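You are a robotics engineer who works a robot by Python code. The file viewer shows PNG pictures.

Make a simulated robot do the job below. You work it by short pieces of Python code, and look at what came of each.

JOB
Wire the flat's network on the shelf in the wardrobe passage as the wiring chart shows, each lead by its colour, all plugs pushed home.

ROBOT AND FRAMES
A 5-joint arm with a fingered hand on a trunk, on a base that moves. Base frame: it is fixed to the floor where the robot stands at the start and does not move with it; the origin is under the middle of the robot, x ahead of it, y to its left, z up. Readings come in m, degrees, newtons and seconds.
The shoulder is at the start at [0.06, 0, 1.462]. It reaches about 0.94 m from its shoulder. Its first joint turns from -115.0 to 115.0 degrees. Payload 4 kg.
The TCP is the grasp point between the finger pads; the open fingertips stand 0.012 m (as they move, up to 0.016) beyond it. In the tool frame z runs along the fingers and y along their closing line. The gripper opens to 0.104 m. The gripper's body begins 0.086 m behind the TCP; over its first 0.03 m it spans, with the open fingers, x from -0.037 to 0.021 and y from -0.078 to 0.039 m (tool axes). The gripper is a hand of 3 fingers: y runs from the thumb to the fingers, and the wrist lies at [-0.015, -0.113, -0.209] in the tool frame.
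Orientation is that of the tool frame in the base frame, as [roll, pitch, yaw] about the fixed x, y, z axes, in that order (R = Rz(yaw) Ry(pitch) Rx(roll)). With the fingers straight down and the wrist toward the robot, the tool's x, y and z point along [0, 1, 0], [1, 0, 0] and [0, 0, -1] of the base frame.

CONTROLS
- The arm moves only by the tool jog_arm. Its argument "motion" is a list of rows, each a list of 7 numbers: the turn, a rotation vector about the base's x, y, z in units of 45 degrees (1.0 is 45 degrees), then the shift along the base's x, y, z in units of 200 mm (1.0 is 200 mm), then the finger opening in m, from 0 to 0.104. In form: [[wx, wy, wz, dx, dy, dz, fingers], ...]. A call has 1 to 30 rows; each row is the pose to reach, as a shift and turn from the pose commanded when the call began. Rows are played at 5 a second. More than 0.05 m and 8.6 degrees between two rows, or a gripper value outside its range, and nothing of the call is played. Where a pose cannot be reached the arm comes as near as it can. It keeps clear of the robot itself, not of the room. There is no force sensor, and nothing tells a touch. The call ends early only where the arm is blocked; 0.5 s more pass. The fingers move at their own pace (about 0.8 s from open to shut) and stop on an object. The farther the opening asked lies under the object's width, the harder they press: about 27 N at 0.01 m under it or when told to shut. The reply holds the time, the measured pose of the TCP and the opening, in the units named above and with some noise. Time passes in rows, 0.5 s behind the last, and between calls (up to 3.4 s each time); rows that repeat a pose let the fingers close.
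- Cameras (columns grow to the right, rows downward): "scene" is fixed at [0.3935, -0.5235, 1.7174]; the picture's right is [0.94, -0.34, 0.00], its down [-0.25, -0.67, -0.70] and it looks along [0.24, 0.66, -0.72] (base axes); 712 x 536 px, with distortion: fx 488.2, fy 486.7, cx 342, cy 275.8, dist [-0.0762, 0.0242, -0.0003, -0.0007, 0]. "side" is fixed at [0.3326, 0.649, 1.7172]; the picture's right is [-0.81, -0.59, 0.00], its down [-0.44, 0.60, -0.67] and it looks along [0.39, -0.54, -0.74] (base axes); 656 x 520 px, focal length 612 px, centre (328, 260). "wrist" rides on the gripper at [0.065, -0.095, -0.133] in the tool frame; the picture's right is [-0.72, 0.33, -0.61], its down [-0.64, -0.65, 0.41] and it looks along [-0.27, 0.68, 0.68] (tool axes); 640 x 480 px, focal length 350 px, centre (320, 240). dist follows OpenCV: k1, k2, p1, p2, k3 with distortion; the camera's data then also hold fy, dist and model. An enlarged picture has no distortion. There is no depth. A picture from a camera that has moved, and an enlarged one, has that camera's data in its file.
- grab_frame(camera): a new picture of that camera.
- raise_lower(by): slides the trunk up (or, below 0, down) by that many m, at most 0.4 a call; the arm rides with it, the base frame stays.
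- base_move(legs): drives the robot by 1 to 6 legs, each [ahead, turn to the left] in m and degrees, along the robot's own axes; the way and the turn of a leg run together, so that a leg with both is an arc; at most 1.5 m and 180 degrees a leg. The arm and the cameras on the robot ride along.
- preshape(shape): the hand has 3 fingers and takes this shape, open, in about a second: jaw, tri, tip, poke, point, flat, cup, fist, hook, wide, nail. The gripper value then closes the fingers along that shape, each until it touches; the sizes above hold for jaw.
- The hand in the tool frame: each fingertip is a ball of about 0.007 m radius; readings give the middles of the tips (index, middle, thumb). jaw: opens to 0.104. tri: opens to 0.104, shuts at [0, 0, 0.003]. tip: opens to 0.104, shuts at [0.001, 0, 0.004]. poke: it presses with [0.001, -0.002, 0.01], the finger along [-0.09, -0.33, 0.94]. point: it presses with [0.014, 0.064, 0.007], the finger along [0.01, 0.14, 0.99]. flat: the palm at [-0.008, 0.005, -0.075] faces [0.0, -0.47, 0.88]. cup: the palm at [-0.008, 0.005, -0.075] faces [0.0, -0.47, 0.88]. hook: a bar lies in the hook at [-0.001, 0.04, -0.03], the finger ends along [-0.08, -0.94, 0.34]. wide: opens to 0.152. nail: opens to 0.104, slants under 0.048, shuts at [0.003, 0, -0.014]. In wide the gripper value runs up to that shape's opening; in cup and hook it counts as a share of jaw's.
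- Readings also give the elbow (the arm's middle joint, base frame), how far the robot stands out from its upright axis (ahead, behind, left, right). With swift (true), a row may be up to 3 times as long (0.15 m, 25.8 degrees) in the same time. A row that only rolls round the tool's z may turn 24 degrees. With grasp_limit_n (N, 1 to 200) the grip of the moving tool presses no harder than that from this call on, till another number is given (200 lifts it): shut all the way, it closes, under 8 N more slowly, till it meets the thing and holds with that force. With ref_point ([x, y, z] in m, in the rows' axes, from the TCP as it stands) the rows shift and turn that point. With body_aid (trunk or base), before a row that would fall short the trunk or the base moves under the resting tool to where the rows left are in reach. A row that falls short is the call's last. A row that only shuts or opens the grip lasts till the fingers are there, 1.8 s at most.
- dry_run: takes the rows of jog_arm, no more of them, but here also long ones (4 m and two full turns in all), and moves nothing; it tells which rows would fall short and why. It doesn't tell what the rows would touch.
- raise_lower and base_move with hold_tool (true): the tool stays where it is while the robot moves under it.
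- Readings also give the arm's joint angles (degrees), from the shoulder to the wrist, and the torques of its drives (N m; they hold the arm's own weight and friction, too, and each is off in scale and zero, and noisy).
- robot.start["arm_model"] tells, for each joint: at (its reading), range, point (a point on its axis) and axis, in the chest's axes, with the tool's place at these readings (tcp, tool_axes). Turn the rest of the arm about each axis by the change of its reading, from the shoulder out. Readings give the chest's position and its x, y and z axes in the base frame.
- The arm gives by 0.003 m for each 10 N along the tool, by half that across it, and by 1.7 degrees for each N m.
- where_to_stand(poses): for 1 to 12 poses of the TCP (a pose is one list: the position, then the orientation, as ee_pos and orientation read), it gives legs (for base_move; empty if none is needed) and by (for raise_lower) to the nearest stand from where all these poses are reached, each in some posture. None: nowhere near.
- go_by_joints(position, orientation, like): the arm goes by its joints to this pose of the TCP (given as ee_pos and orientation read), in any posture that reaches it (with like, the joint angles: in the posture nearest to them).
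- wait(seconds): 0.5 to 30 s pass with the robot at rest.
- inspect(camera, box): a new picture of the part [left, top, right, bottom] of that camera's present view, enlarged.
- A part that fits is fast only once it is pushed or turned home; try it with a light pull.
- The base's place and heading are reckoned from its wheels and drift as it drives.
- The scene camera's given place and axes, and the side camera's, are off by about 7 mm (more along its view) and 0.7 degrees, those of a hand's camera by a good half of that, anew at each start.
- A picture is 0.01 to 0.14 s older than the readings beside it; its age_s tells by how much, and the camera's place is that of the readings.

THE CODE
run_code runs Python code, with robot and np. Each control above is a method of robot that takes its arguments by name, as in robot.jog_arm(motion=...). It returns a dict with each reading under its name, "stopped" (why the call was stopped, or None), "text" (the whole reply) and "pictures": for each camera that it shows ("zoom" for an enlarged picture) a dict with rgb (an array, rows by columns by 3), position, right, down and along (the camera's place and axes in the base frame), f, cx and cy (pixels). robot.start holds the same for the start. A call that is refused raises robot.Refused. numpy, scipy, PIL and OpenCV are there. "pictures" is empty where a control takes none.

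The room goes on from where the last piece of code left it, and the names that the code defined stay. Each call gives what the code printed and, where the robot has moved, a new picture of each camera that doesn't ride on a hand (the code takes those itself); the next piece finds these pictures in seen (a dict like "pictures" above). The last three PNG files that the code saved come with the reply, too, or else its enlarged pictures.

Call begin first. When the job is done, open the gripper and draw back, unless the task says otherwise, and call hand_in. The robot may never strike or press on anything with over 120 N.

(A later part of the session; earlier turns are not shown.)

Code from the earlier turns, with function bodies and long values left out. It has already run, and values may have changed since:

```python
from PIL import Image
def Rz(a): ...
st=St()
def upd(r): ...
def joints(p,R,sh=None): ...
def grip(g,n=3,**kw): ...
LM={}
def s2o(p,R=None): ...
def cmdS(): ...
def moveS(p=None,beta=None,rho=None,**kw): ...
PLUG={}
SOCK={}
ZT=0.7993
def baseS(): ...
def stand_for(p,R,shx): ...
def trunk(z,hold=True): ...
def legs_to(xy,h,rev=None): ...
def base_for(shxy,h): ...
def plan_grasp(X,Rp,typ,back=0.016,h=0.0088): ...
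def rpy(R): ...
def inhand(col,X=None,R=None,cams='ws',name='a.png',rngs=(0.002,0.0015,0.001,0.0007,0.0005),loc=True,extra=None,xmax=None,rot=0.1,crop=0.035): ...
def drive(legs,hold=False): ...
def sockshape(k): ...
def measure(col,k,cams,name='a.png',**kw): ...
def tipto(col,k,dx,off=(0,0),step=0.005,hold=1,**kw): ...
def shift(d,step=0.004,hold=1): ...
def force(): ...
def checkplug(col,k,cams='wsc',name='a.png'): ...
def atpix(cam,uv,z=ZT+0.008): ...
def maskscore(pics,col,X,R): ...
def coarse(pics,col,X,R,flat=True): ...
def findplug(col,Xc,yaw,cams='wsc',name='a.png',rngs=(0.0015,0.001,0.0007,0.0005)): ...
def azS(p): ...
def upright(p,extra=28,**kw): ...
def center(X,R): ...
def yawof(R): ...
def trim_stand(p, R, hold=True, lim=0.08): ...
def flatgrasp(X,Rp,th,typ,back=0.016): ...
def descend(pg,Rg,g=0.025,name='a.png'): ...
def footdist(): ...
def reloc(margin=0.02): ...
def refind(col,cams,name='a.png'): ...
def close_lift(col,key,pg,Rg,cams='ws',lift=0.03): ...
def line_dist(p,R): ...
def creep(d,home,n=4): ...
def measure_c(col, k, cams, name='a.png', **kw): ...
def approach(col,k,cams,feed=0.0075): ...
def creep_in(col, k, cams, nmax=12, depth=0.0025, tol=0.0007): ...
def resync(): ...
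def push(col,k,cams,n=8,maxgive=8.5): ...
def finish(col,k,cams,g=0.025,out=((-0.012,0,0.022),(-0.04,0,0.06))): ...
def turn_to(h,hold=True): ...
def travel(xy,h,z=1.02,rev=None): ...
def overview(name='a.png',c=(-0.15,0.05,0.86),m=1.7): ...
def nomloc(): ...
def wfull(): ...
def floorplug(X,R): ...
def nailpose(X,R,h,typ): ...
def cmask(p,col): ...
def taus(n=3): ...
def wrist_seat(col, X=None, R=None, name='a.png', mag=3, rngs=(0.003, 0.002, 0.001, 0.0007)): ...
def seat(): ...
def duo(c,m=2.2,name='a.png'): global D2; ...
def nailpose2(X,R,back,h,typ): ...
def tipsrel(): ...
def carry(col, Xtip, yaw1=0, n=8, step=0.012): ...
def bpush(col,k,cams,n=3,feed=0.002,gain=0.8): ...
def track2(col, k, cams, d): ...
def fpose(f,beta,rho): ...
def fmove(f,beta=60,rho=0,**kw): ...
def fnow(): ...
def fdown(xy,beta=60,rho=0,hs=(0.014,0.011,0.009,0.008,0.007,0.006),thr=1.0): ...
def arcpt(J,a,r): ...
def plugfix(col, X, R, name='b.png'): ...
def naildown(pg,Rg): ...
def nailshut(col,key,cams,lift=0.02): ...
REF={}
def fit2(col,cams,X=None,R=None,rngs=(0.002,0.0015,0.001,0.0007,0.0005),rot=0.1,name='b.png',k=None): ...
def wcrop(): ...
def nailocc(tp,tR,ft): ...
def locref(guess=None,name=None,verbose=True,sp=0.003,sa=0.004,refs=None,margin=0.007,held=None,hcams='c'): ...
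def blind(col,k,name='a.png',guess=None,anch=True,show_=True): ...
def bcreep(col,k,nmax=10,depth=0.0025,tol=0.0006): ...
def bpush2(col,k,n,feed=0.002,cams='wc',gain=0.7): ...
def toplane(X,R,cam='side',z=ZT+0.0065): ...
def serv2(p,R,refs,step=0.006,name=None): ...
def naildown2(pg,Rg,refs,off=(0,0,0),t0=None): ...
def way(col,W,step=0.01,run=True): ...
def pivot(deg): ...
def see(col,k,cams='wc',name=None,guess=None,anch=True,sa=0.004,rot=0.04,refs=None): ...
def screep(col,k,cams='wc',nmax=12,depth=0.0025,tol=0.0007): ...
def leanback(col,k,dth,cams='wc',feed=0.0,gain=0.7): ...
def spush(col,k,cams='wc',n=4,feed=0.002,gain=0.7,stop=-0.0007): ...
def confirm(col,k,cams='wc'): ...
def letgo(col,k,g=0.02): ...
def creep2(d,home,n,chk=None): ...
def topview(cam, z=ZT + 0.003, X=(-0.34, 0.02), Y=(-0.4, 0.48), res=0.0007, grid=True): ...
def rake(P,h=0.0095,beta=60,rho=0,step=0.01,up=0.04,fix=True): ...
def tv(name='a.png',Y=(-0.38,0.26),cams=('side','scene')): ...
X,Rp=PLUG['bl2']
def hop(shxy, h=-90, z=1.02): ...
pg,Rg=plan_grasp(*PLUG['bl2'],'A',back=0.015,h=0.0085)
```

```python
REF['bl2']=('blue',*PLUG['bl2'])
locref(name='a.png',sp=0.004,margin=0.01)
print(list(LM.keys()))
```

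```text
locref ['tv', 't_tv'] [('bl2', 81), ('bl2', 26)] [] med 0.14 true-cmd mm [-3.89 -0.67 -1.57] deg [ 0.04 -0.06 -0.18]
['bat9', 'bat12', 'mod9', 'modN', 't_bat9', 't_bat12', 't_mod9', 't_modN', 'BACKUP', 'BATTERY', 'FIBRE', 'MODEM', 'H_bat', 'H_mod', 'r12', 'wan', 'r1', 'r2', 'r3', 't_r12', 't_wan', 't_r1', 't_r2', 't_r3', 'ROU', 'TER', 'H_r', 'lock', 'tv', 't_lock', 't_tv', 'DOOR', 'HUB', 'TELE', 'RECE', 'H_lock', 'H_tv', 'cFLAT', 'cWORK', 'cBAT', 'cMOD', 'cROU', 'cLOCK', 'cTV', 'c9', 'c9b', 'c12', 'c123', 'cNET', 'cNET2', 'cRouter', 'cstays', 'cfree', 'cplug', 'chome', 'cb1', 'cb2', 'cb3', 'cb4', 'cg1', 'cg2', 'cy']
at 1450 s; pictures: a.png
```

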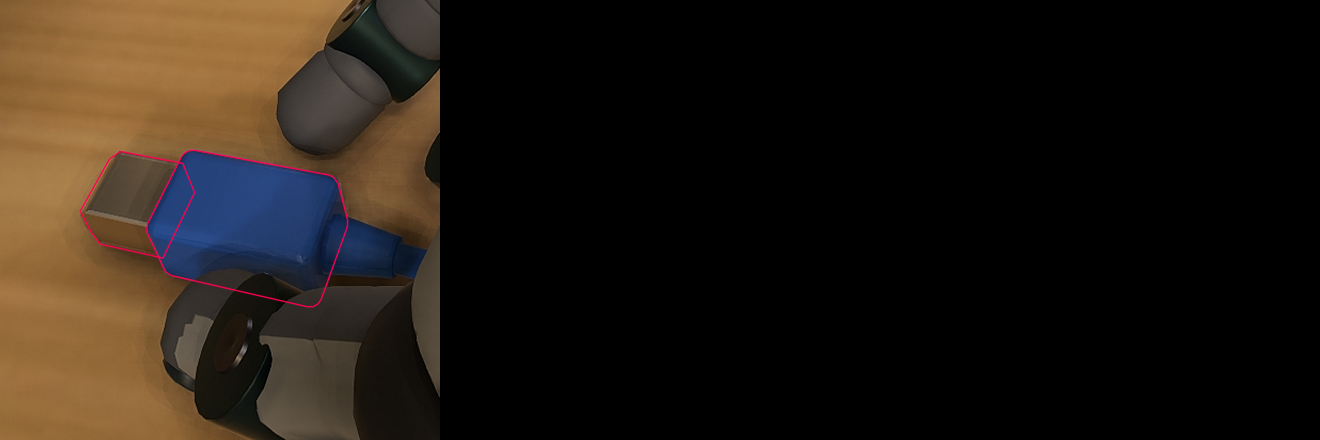

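```python
st.tso=st.tp-st.Rso@st.cmd_p
serv2(pg+[0,0,0.003],Rg,['bl2'],step=0.003)
serv2(pg,Rg,['bl2'],step=0.003)
e=st.tp-pg;print(e*1000)
if np.abs(e).max()>0.0011:serv2(pg,Rg,['bl2'],step=0.003);print((st.tp-pg)*1000)
for lim in [5,20,200]:grip(0.0,4,grasp_limit_n=lim);print(lim,st.w,st.r['fingertips'])
locref(refs=[],sp=0.002)
inhand('blue',*PLUG['bl2'],cams='wsc',loc=False)
```

```text
locref ['tv', 't_tv', 'H_tv'] [('bl2', 73), ('bl2', 35)] [] med 0.08 true-cmd mm [ 0.85 -0.61  0.29] deg [ 0.06 -0.1  -0.17]
locref ['tv', 't_tv', 'H_tv'] [('bl2', 91), ('bl2', 31)] [] med 0.07 true-cmd mm [0.85 0.65 0.88] deg [ 0.05 -0.13 -0.15]
[0.8512 0.6486 0.8818]
5 0.0119 [[0.0014, 0.012, 0.0033], [-0.0088, -0.0043, -0.0509], [0.0016, -0.0146, 0.0026]]
20 0.01 [[0.0014, 0.012, 0.0033], [-0.0082, -0.0017, -0.0584], [0.0004, -0.0133, 0.0034]]
200 0.0101 [[0.0006, 0.011, 0.0037], [-0.0082, -0.0017, -0.0584], [0.0004, -0.0133, 0.0034]]
locref ['tv', 't_tv', 'H_tv'] [] [] med 0.07 true-cmd mm [-0.62 -0.66 -0.15] deg [ 0.03 -0.04 -0.01]
blue X [-0.0591 -0.2515  0.8053] rpy [-1.   1.1 -4.4] n [59, 47, 49, 39, 43, 37] med 0.54
  pinch in plug frame mm [-15.5  -0.9   3. ] a_tool [ 0.634 -0.01   0.773] b_tool [-0.021 -1.     0.004] w 0.0101
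at 1455 s; pictures: scene, side, a.png
```

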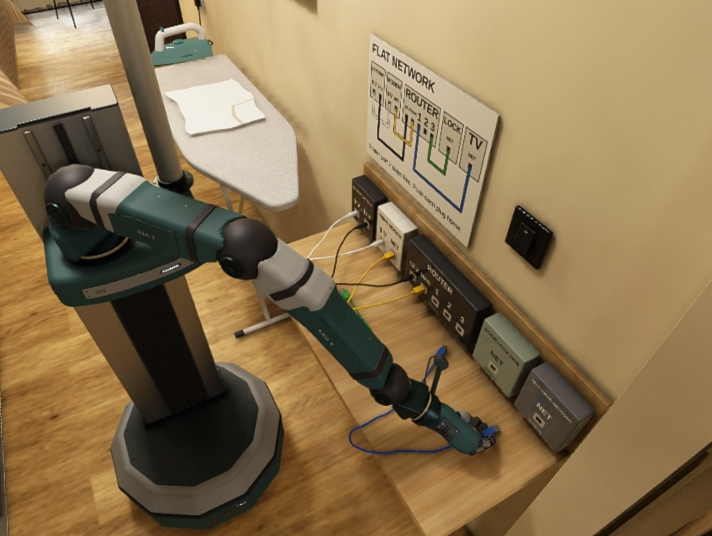

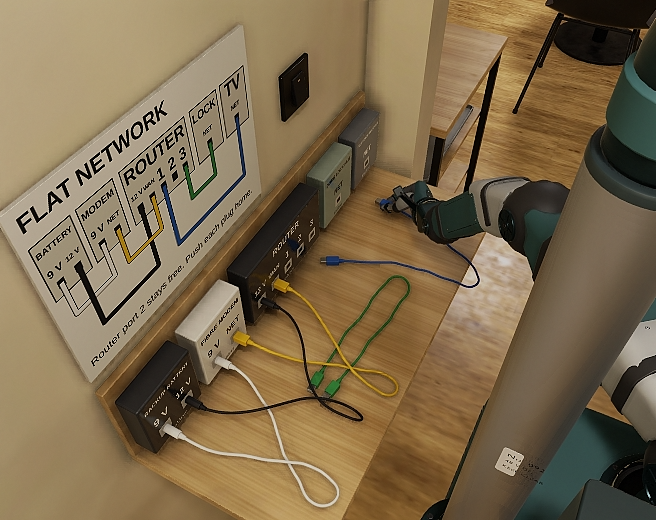

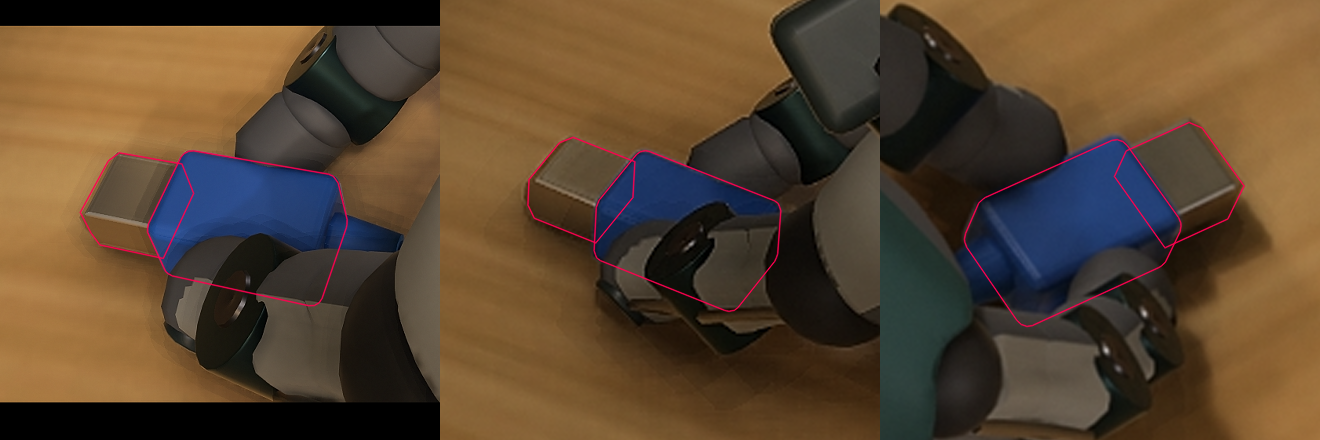

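```python
REF.pop('bl2')
shift([0,0,0.035],step=0.008)
locref(refs=[],sp=0.003,held='blue',hcams='sc');inhand('blue',cams='wsc',loc=False);st.tso=st.tp-st.Rso@st.cmd_p
def insdist(k):
    R=st.hR.T;p=SOCK[k]-[0.012,0,0]-R@st.hX;return line_dist(p,R)
d=insdist('tv')
```

```text
locref ['tv', 't_tv', 'TELE', 'RECE', 'H_tv'] [] [65, 35, 56, 38] med 0.14 true-cmd mm [0.13 0.69 0.4 ] deg [ 0.12 -0.05 -0.07]
blue X [-0.0584 -0.2502  0.841 ] rpy [-0.4  0.2 -4.1] n [63, 47, 56, 37, 55, 38] med 0.4
  pinch in plug frame mm [-15.4  -0.8   3. ] a_tool [ 0.645 -0.016  0.764] b_tool [-0.019 -1.    -0.006] w 0.0098
drive 0.083 base then [-0.6197  0.3071] reach 0.601 J1 45.1
at 1457 s; pictures: scene, side, a.png
```

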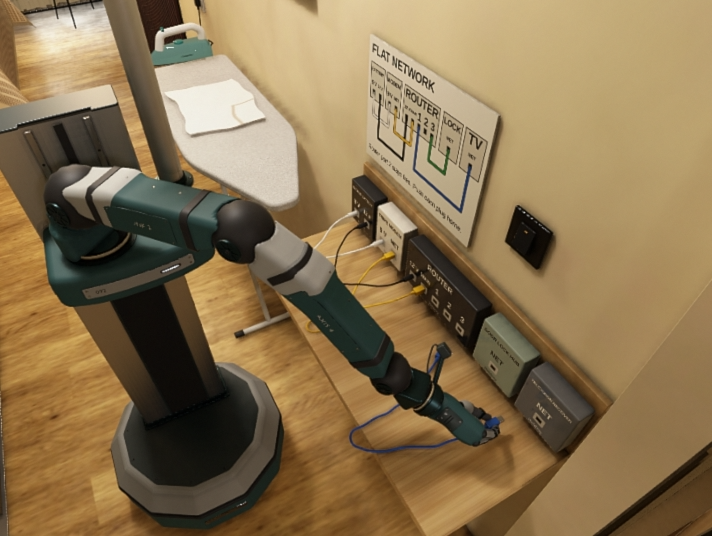

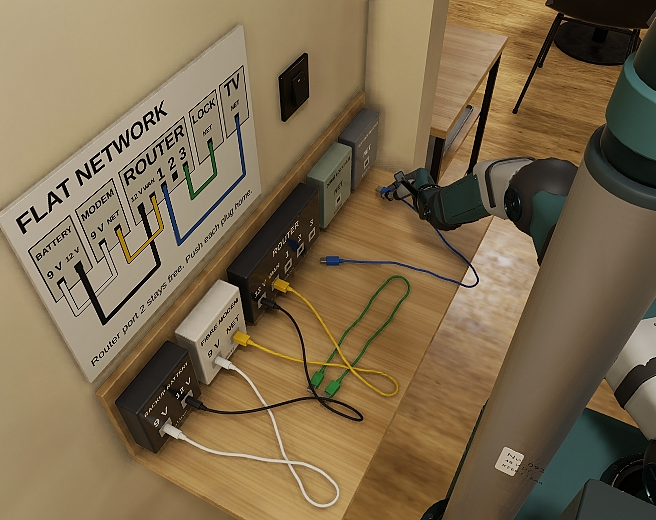

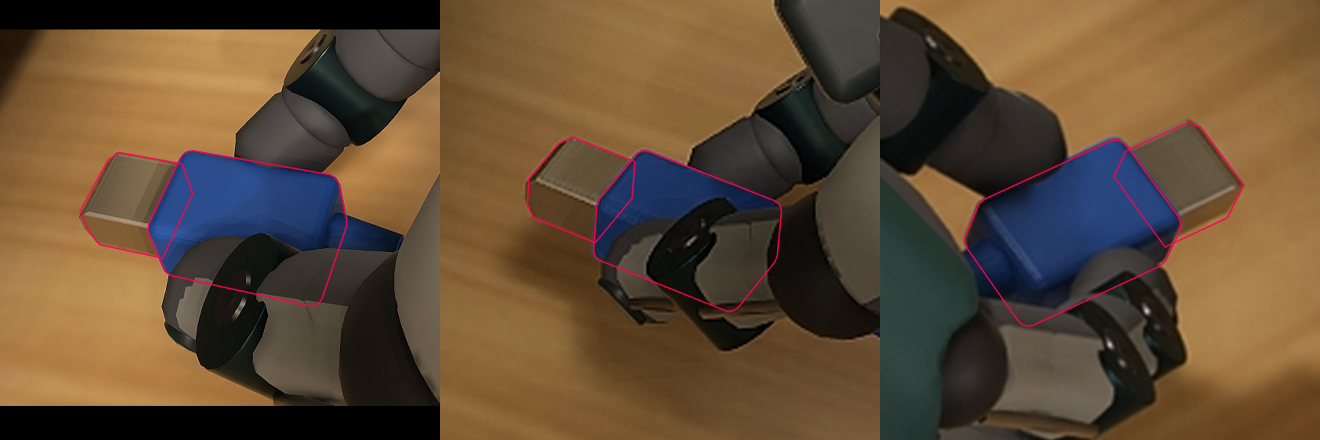

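```python
home=cmdS()[0]+[0.005,0.005,0.02]
creep2(d,home,2);resync()
locref(refs=[],sp=0.006,margin=0.012,held=None);inhand('blue',cams='wsc',loc=False,extra=sockshape('tv'),crop=0.06);st.tso=st.tp-st.Rso@st.cmd_p;st.dR=st.tR@cmdS()[1].T
insdist('tv')
```

```text
base [ -0.6184   0.3481 -90.421 ] sh [-0.6188  0.2881  1.1987]
base [ -0.6179   0.3035 -90.4162] sh [-0.6184  0.2435  1.1991]
locref ['tv', 't_tv', 'RECE', 'H_tv'] [] [] med 0.12 true-cmd mm [-1.66  0.25  0.88] deg [-0.05  0.02 -0.  ]
blue X [-0.0544 -0.2883  0.8627] rpy [ 1.6 -0.5 -3.6] n [65, 43, 53, 37, 50, 27] med 0.59
  pinch in plug frame mm [-15.7  -1.    2.5] a_tool [0.654 0.021 0.756] b_tool [ 0.034 -0.999 -0.002] w 0.0098
drive 0.015 base then [-0.6191  0.2881] reach 0.586 J1 46.1
at 1463 s; pictures: scene, side, a.png
```

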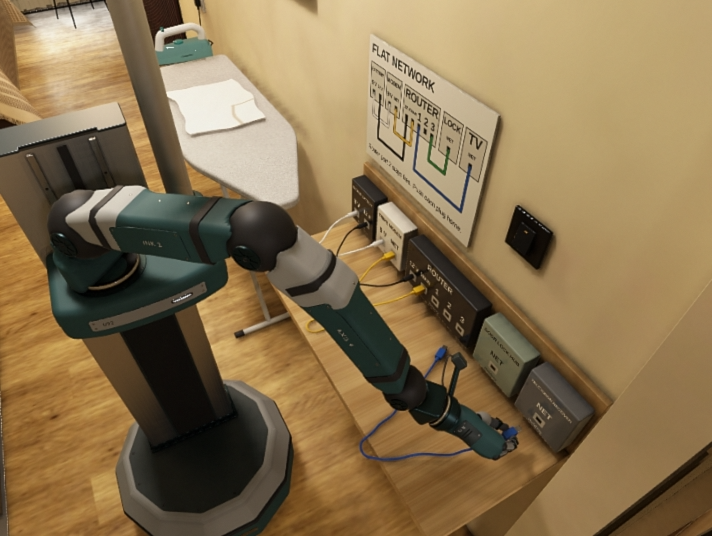

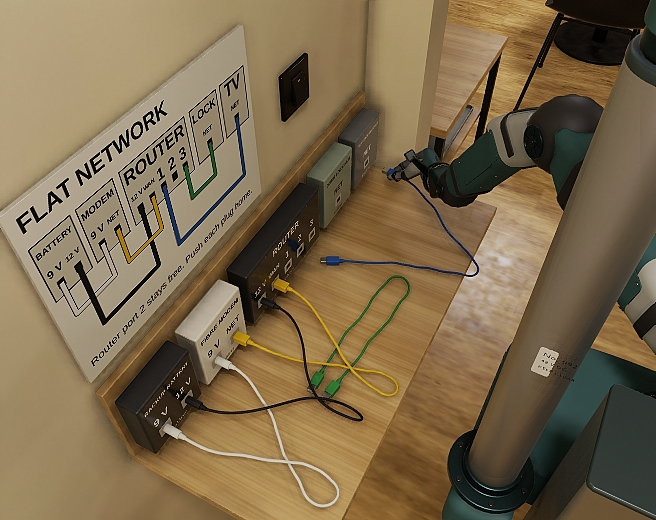

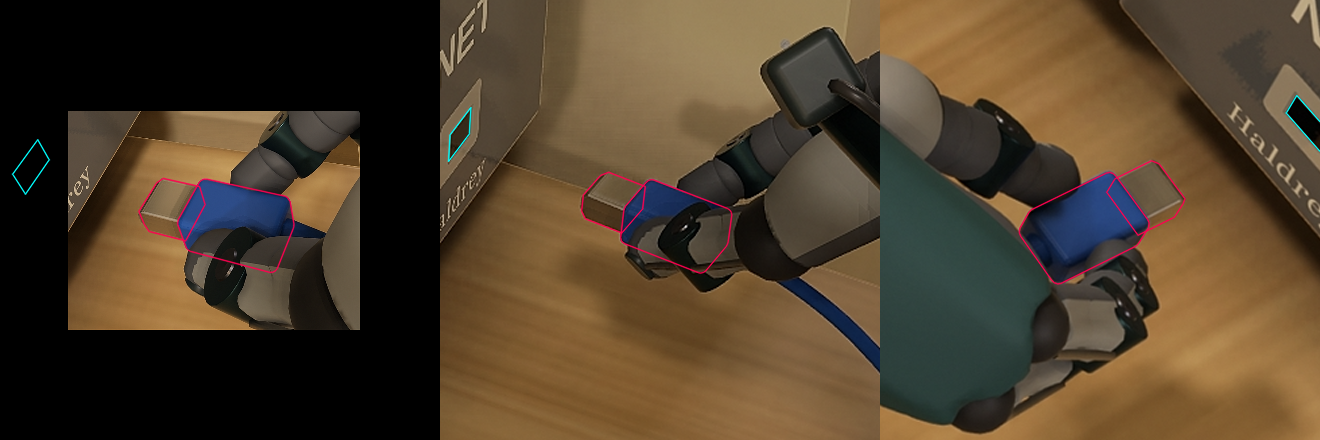

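```python
tipto('blue','tv',-0.015,wts=(1.5,1,0.7));measure('blue','tv','wsc');insdist('tv')
```

```text
plan beta,rho [30.6 61. ] plug rpy [-0.1  0.3 -1.4] D 0.62
blue X [-0.0285 -0.2943  0.8644] rpy [ 0.6 -0.4 -1. ] n [58, 41, 50, 36, 49, 42] med 0.39
  pinch in plug frame mm [-15.7  -1.    2.4] a_tool [0.665 0.012 0.747] b_tool [ 0.036 -0.999 -0.016] w 0.0098
  TIP - socket mm [-15.61  -0.55   0.75] rpy [ 0.6 -0.4 -1. ] tau [  0.2  -18.91  -4.33  -1.14  -0.02]
drive -0.009 base then [-0.6197  0.3112] reach 0.603 J1 44.9
at 1465 s; pictures: scene, side, a.png
```

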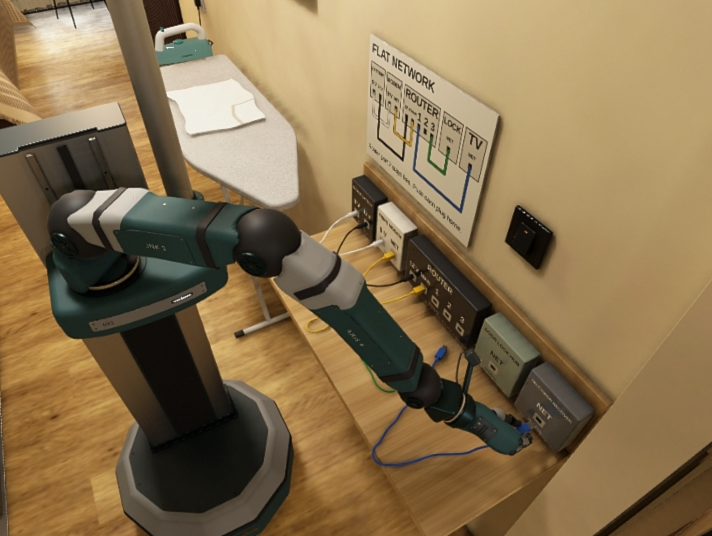

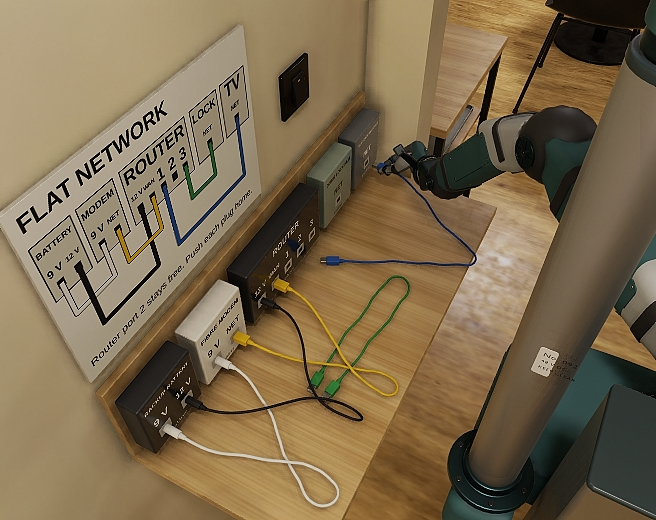

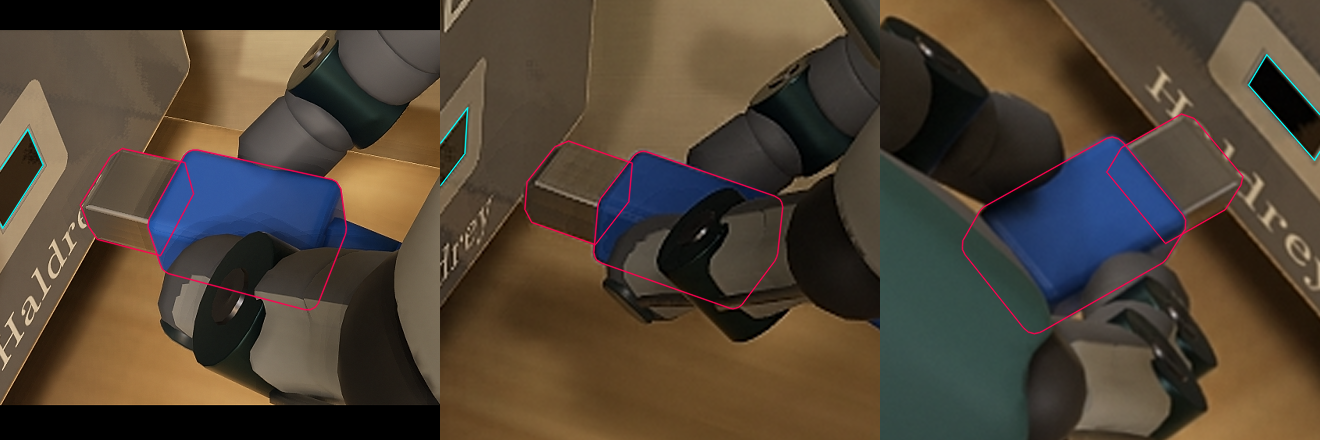

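```python
tipto('blue','tv',-0.005,wts=(1.5,1,0.7));measure('blue','tv','wsc')
if np.abs(rpy(st.pR)).max()<2: print(creep_in('blue','tv','wsc'))
```

```text
plan beta,rho [30.4 60.1] plug rpy [-0.  0. -0.] D 0.627
blue X [-0.0178 -0.2937  0.8633] rpy [ 0.3 -1.4  0.6] n [57, 44, 50, 42, 49, 44] med 0.62
  pinch in plug frame mm [-15.7  -0.9   2.6] a_tool [0.681 0.001 0.732] b_tool [ 0.031 -0.999 -0.027] w 0.0097
  TIP - socket mm [-4.86  0.39 -0.14] rpy [ 0.3 -1.4  0.6] tau [  0.4  -17.97  -4.95  -1.02  -0.01]
tip mm [-3.67 -0.14 -1.39] rpy [-1.6  0.8  0.8] give [0.3 0.6 0.4] tau [ -0.11 -18.09  -4.69]
tip mm [-1.38 -0.64 -0.07] rpy [-1.3  0.6  0.4] give [0.2 1.  0.2] tau [ -0.11 -18.75  -5.23]
tip mm [1.2  0.89 0.82] rpy [-0.7 -1.   1.3] give [-0.2  0.1 -0.2] tau [  0.2  -18.29  -4.85]
tip mm [2.31 0.53 0.22] rpy [-1.   0.2  1.5] give [ 0.5  0.3 -0.4] tau [ -0.47 -19.21  -4.81]
tip mm [3.9  0.06 0.03] rpy [-0.1  1.2  1.2] give [ 0.2  0.4 -0.7] tau [ -1.75 -19.01  -5.78]
True
at 1471 s; pictures: scene, side, a.png
```

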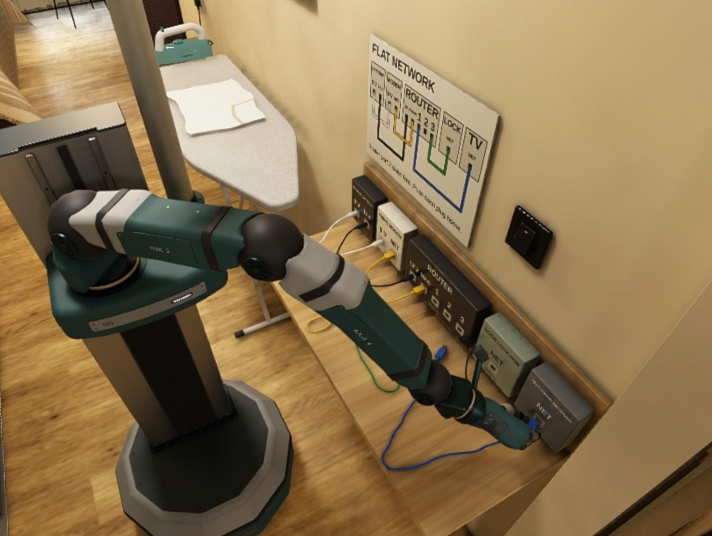

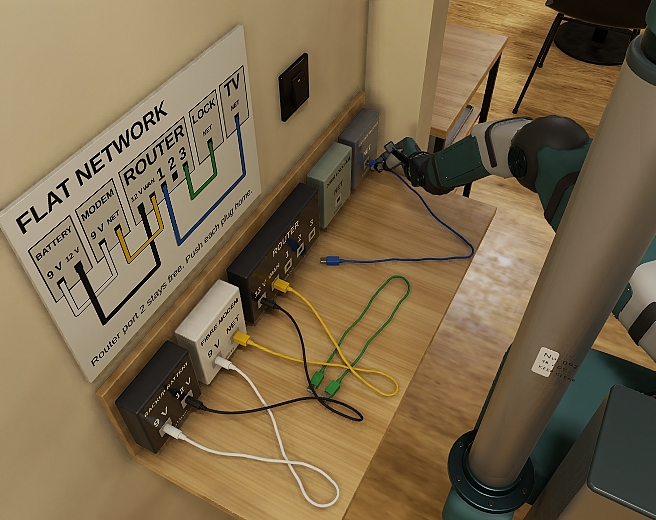

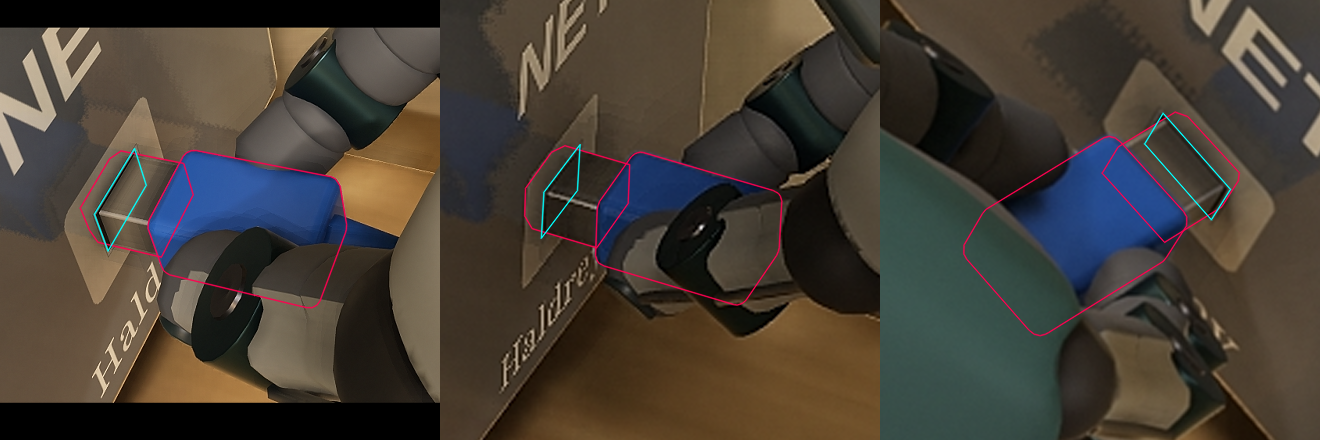

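```python
push('blue','tv','wsc',n=6)
```

```text
wsc shoulder mm [-6.66 -0.2   0.31] rpy [0.3 1.1 1.1] give [ 0.8  0.1 -0.5] tau [ -1.74 -19.63  -5.97  -1.33]
wsc shoulder mm [-5.82 -0.17  0.38] rpy [0.8 1.1 1.6] give [ 2.8  0.1 -0.6] tau [ -4.14 -18.61  -6.45  -1.54]
wsc shoulder mm [-4.54 -0.23  0.61] rpy [-0.5  2.1  2.5] give [ 3.8  0.2 -1.4] tau [ -5.92 -20.13  -7.01  -1.79]
localize failed 1
localize failed 1
sc shoulder mm [-0.97 -0.06  0.33] rpy [-0.4  1.2  3.9] give [ 5.3  0.2 -1.4] tau [ -5.96 -19.33  -6.93  -1.83]
localize failed 1
localize failed 1
sc shoulder mm [-0.57 -0.21  0.26] rpy [-2.3  0.7  3.1] give [ 6.8  0.2 -1.4] tau [ -7.3  -21.01  -8.77  -2.63]
at 1476 s; pictures: scene, side, a.png
```

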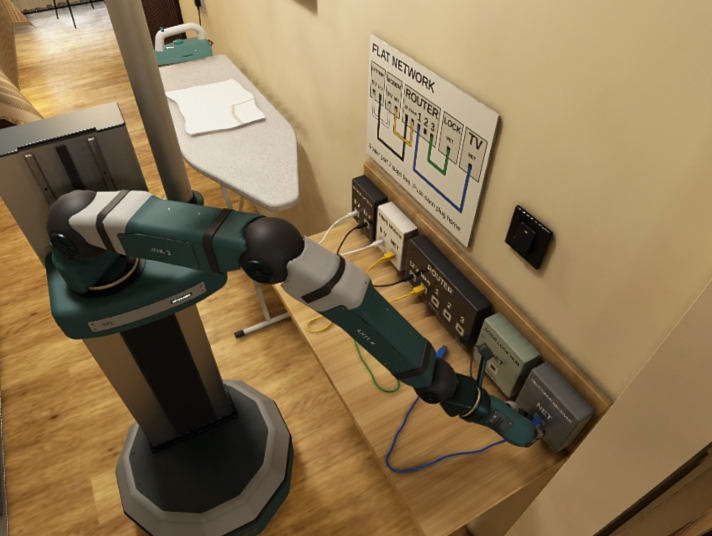

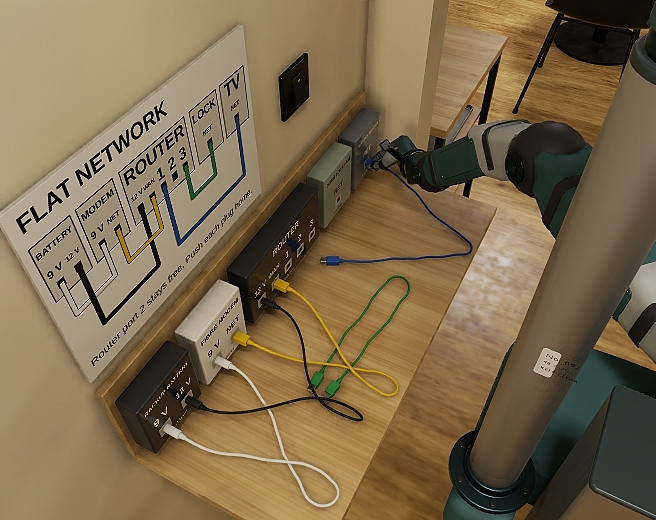

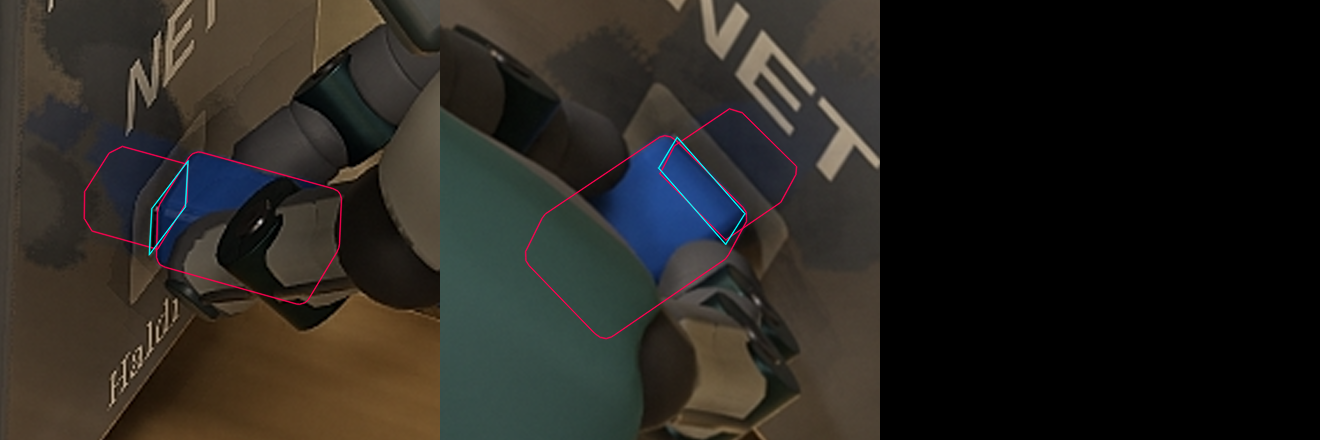

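```python
try:finish('blue','tv','wsc',out=((-0.012,0.001,0.022),(-0.04,0.02,0.06)))
except Exception as e:print('ERR',e);checkplug('blue','tv','sc')
```

```text
localize failed 2
localize failed 2
sc shoulder mm [-0.51 -0.22  0.29] rpy [-2.4  0.4  3.1] give [ 7.8  0.2 -1.4] tau [ -9.39 -22.45  -9.31  -3.23]
localize failed 0
localize failed 0
sc shoulder mm [-3.67  0.08  0.6 ] rpy [-13.2 -16.3  19.3] give [ 3.1  0.2 -1.4] tau [  1.65 -17.88  -4.75  -0.89]
localize failed 0
localize failed 0
sc shoulder mm [-3.05  0.62  0.81] rpy [-11.9 -16.   20.6] give [ 3.3  0.2 -1.4] tau [  1.49 -18.33  -5.19  -1.  ]
coarse 3 0 shift mm [0.8 1.8 0.5] yaw -0.07
loc n=3 med=0.00px tcp [-0.0713 -0.2718  0.951 ] true-cmd mm [-0.08  0.21  0.15] deg [-0.17  0.05 -0.04]
anchored: base [ -0.619    0.3027 -90.5154] sh [-0.6196  0.2427  1.1989]
blue X [-0.0007 -0.294   0.8638] rpy [-1.7 -0.5  2.2] n [88, 111, 120] med 0.24
tv shoulder - socket mm [-0.73 -0.04  0.08]
at 1485 s; pictures: scene, side, a.png
```

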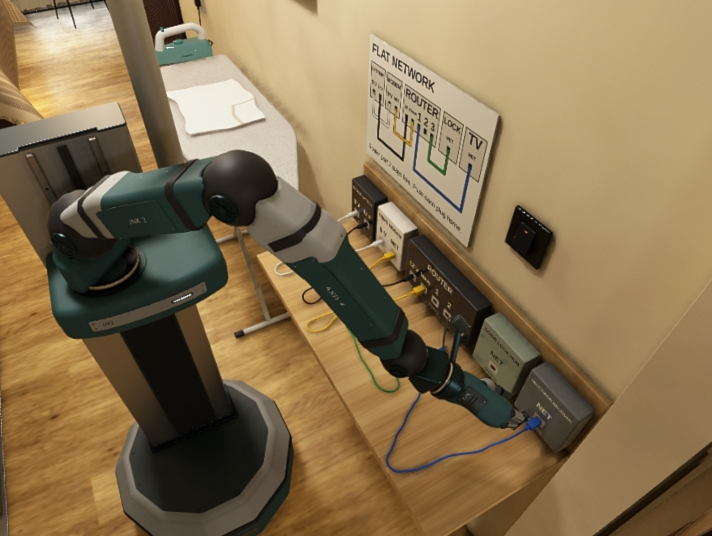

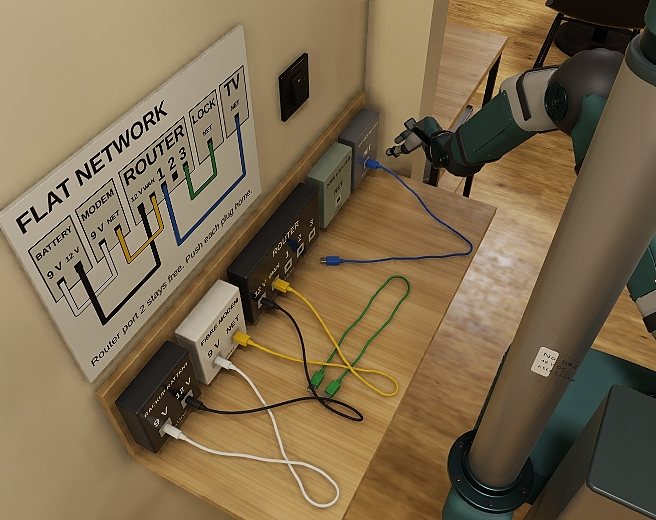

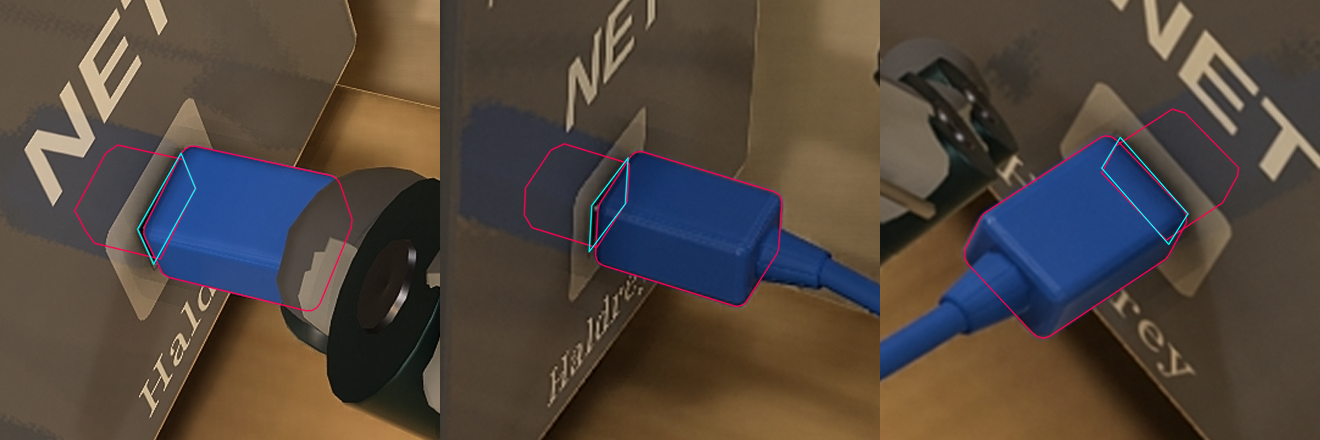

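```python
REF['tv']=('blue',np.array([-0.0007,-0.294,0.8638]),Rz(2.2))
shift([-0.06,0.04,0.04],step=0.02)
moveS([-0.22,0.06,0.99],55,10);reloc()
PLUG['bl1']=findplug('blue',[-0.04,-0.045,ZT+0.0065],30,cams='sc')
def stands(key,k,ths=(50,),shxs=(-0.64,)):
  X,Rp=PLUG[key]
  for th in ths:
    for shx in shxs:
      pc,Rg=flatgrasp(X,Rp,th,'A');a=stand_for(pc,Rg,shx)
      pi,Ri=flatgrasp(SOCK[k],np.eye(3),th,'A');b=stand_for(pi,Ri,shx)
      print(th,shx,'pick',a[0].round(3),round(a[1],1),round(a[2],3),'ins',b[0].round(3),round(b[1],1),round(b[2],3))
stands('bl1','r1',(50,52))
tv('b.png',cams=('scene',))
```

```text
coarse 11 0 shift mm [-3.3 -3.7  1.5] yaw 0.41
loc n=16 med=0.02px tcp [-0.2221  0.0582  0.9902] true-cmd mm [ 1.21  1.82 -1.29] deg [-0.41 -0.03 -0.38]
anchored: base [ -0.6213   0.3007 -90.487 ] sh [-0.6218  0.2407  1.1991]
  coarse score 0.93 [-4.7 -4.5 -0.1]
blue X [-0.033  -0.0436  0.8057] rpy [-0.1  0.1 27.8] n [110, 37, 104, 18] med 0.25
50 -0.64 pick [-0.64   0.087] -16.7 0.407 ins [-0.64   0.606] -44.5 0.637
52 -0.64 pick [-0.64   0.078] -15.9 0.401 ins [-0.64  0.59] -43.7 0.622
at 1489 s; pictures: scene, side, a.png, b.png
```

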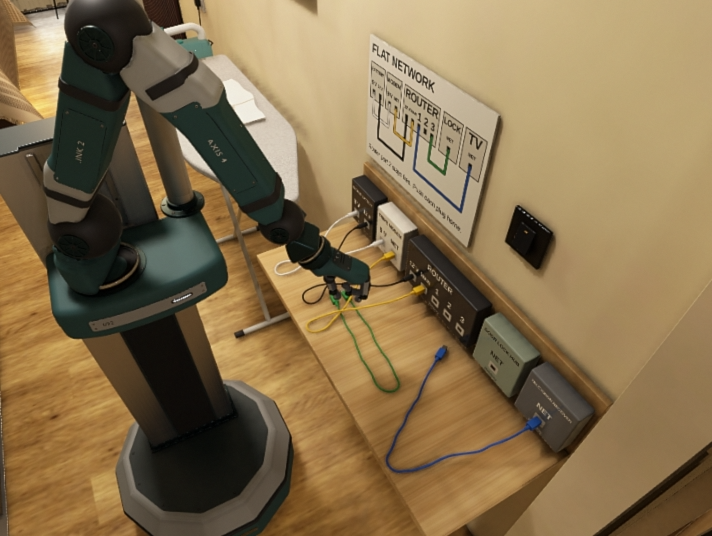

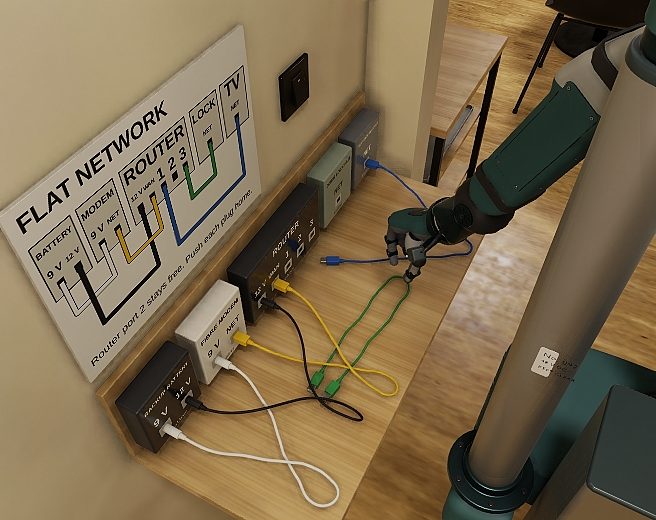

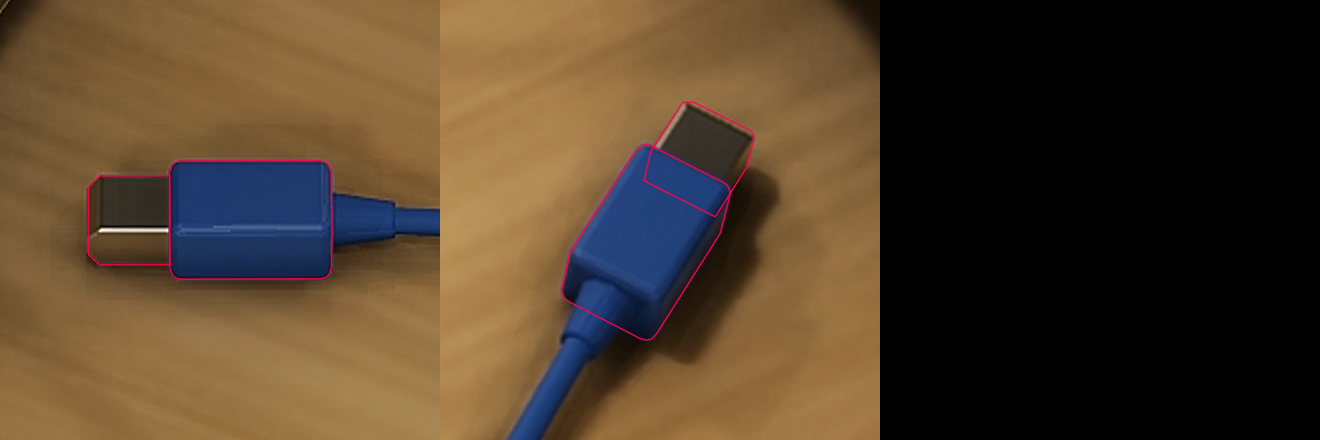

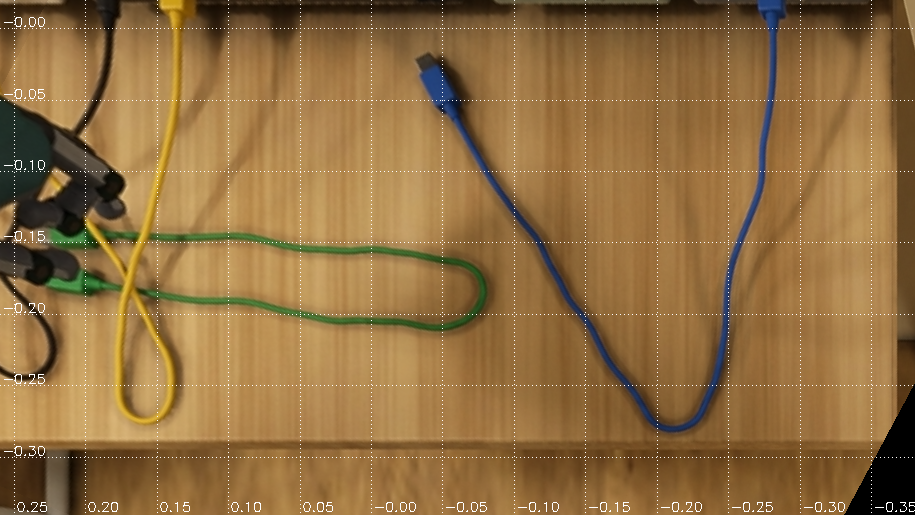

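```python
trunk(1.30,False);resync()
upd(robot.preshape(shape='point'));st.g=0.104
moveS([-0.2,0.0,0.98],55,10);reloc()
for f in ([-0.222,-0.005],[-0.14,0.003]):
    p,R=fpose([*f,ZT+0.01],58,0);print(joints(*s2o(p,R)).round(2))
rake([(-0.222,-0.005),(-0.18,-0.002),(-0.14,0.003)],h=0.0095,beta=58)
moveS([-0.2,0.08,1.0],55,10)
tv(cams=('scene',))
```

```text
coarse 12 0 shift mm [-0.1  0.  -1.4] yaw 0.06
loc n=18 med=0.03px tcp [-0.2002 -0.0003  0.979 ] true-cmd mm [-0.04 -0.35  0.4 ] deg [0.08 0.08 0.07]
anchored: base [ -0.6198   0.305  -90.3615] sh [-0.6202  0.245   1.2965]
[-25.85 -15.55 108.28 -34.73   0.     0.41]
[-20.02 -15.02  96.98 -23.97   0.     0.46]
finger [-0.2214 -0.0059  0.8328] above shelf mm 33.5 True
finger [-0.2223 -0.0044  0.8175] above shelf mm 18.2 True
finger [-0.2206 -0.0051  0.8057] above shelf mm 6.4 True
finger [-0.179  -0.0025  0.8074] above shelf mm 8.1 True
localize failed 2
finger [-0.1411  0.0016  0.8087] above shelf mm 9.4 True
at 1504 s; pictures: scene, side, a.png
```

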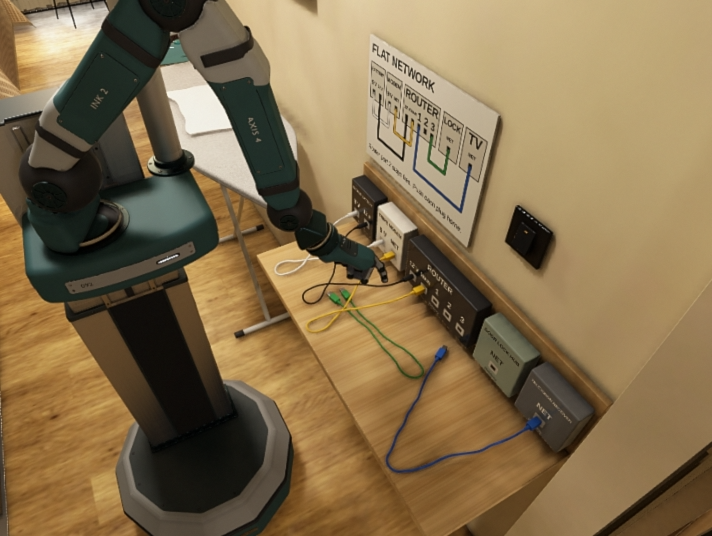

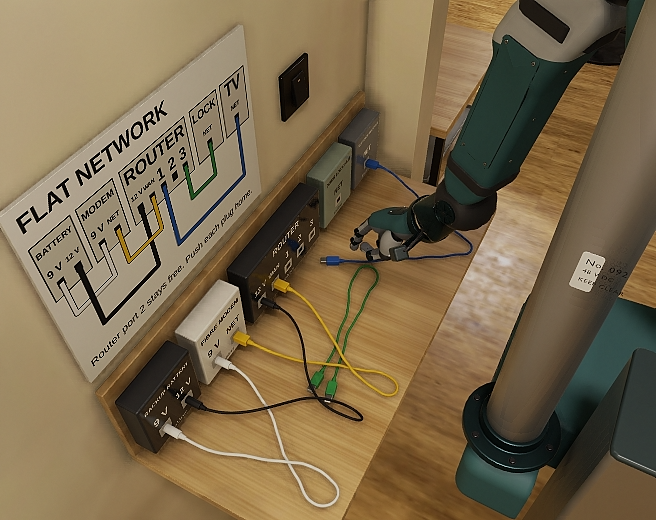

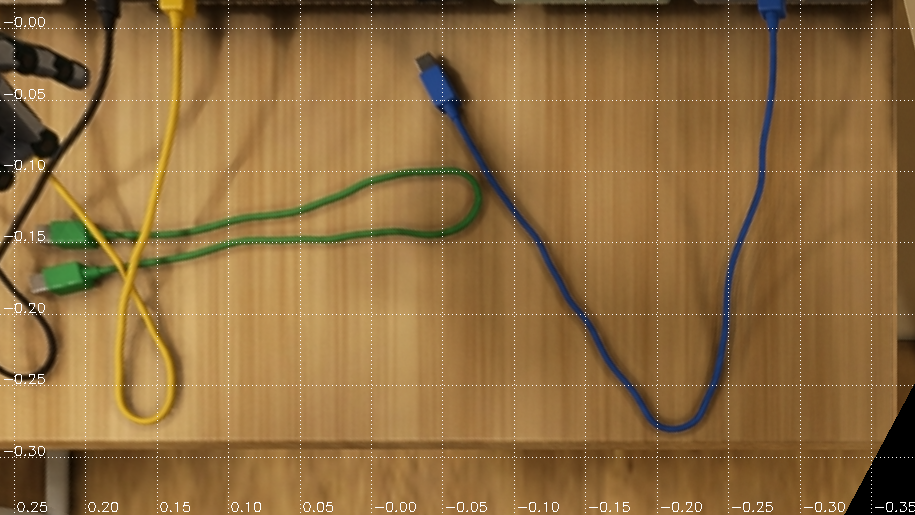

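```python
REF.pop('gr1',None);REF.pop('gr2',None)
hop([-0.64,0.085],z=1.12)
moveS([-0.22,-0.12,1.12],50,20)
trunk(1.16,False);resync()
upd(robot.preshape(shape='tip'));st.g=0.104
moveS([-0.17,-0.08,0.98],45,20);reloc()
PLUG['bl1']=findplug('blue',center(*PLUG['bl1']),28,cams='sc')
pg,Rg=plan_grasp(*PLUG['bl1'],'A',back=0.015,h=0.0085)
```

```text
[[ 0.    -6.581]
 [ 0.161  0.   ]
 [ 0.     6.942]]
base [ -0.6206   0.3046 -97.0723] sh [-0.628   0.245   1.2994]
base [ -0.6401   0.1462 -97.3693] sh [-0.6478  0.0867  1.2986]
base [ -0.6404   0.1449 -90.39  ] sh [-0.6408  0.0849  1.3   ]
coarse 8 0 shift mm [-1.7 -3.4 -4.3] yaw -0.09
loc n=11 med=0.02px tcp [-0.1714 -0.083   0.9753] true-cmd mm [ 0.38  0.35 -0.45] deg [-0.09 -0.04 -0.13]
anchored: base [ -0.6392   0.1422 -90.4797] sh [-0.6397  0.0822  1.1616]
  coarse score 0.91 [-0.3  0.4  0.5]
blue X [-0.033  -0.0435  0.8057] rpy [-0.4 -0.2 28. ] n [110, 39, 89, 11] med 0.26
theta 50.8 joints [ -6.17 -19.43  96.01 -46.29  63.88   0.47]
at 1522 s; pictures: scene, side, a.png
```

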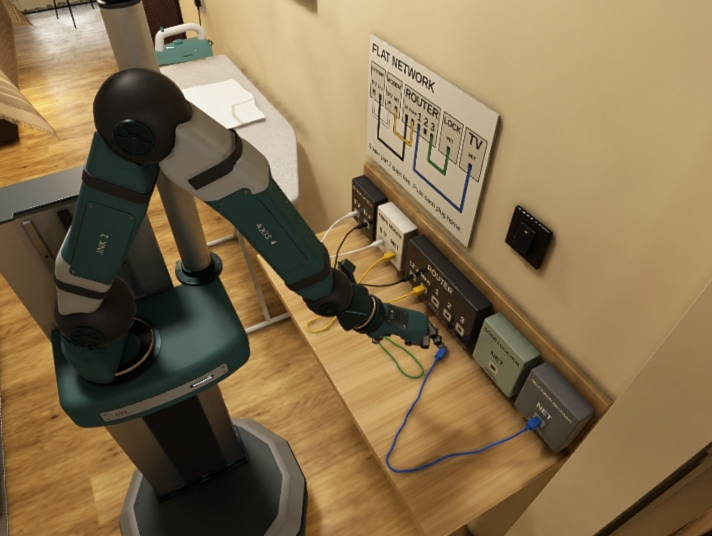

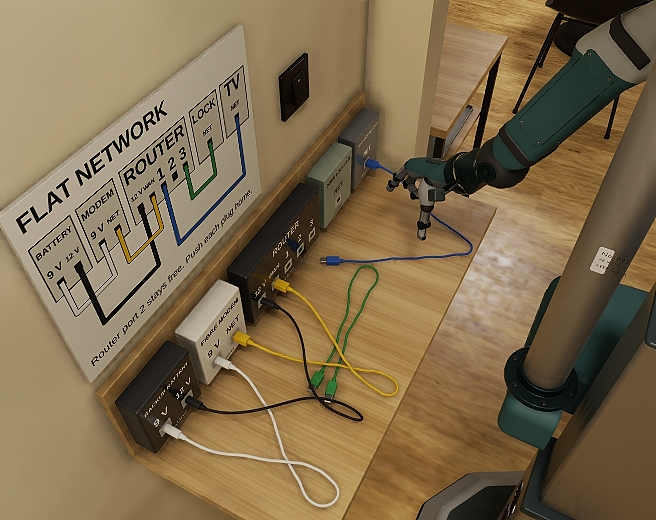

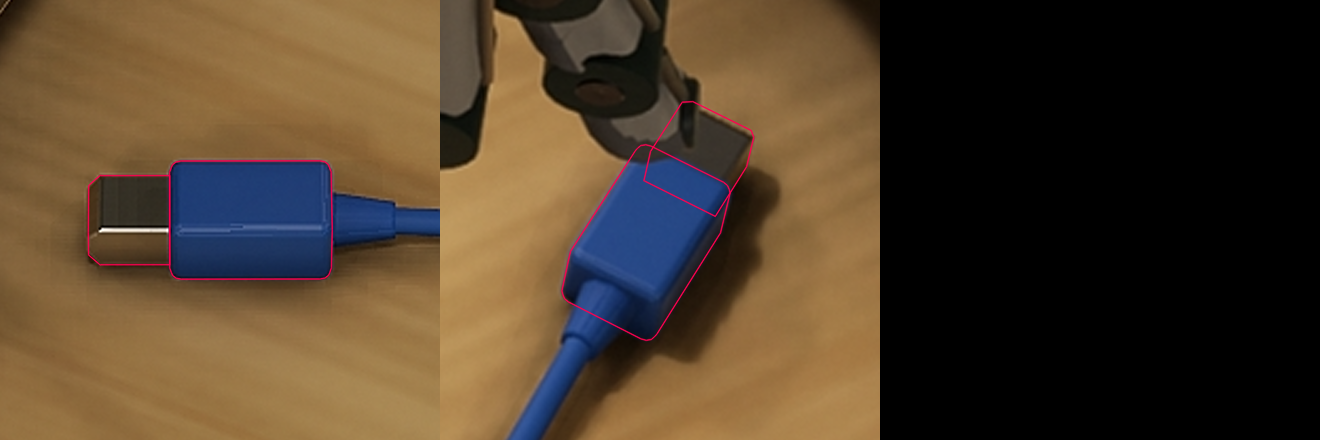

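```python
descend(pg,Rg)
```

```text
servo err mm [-1.03  0.41 -0.81] deg [-0.27 -0.01 -0.1 ]
servo err mm [0.4  0.86 0.87] deg [-0.22  0.06  0.  ]
at 1531 s; pictures: scene, side, a.png
```

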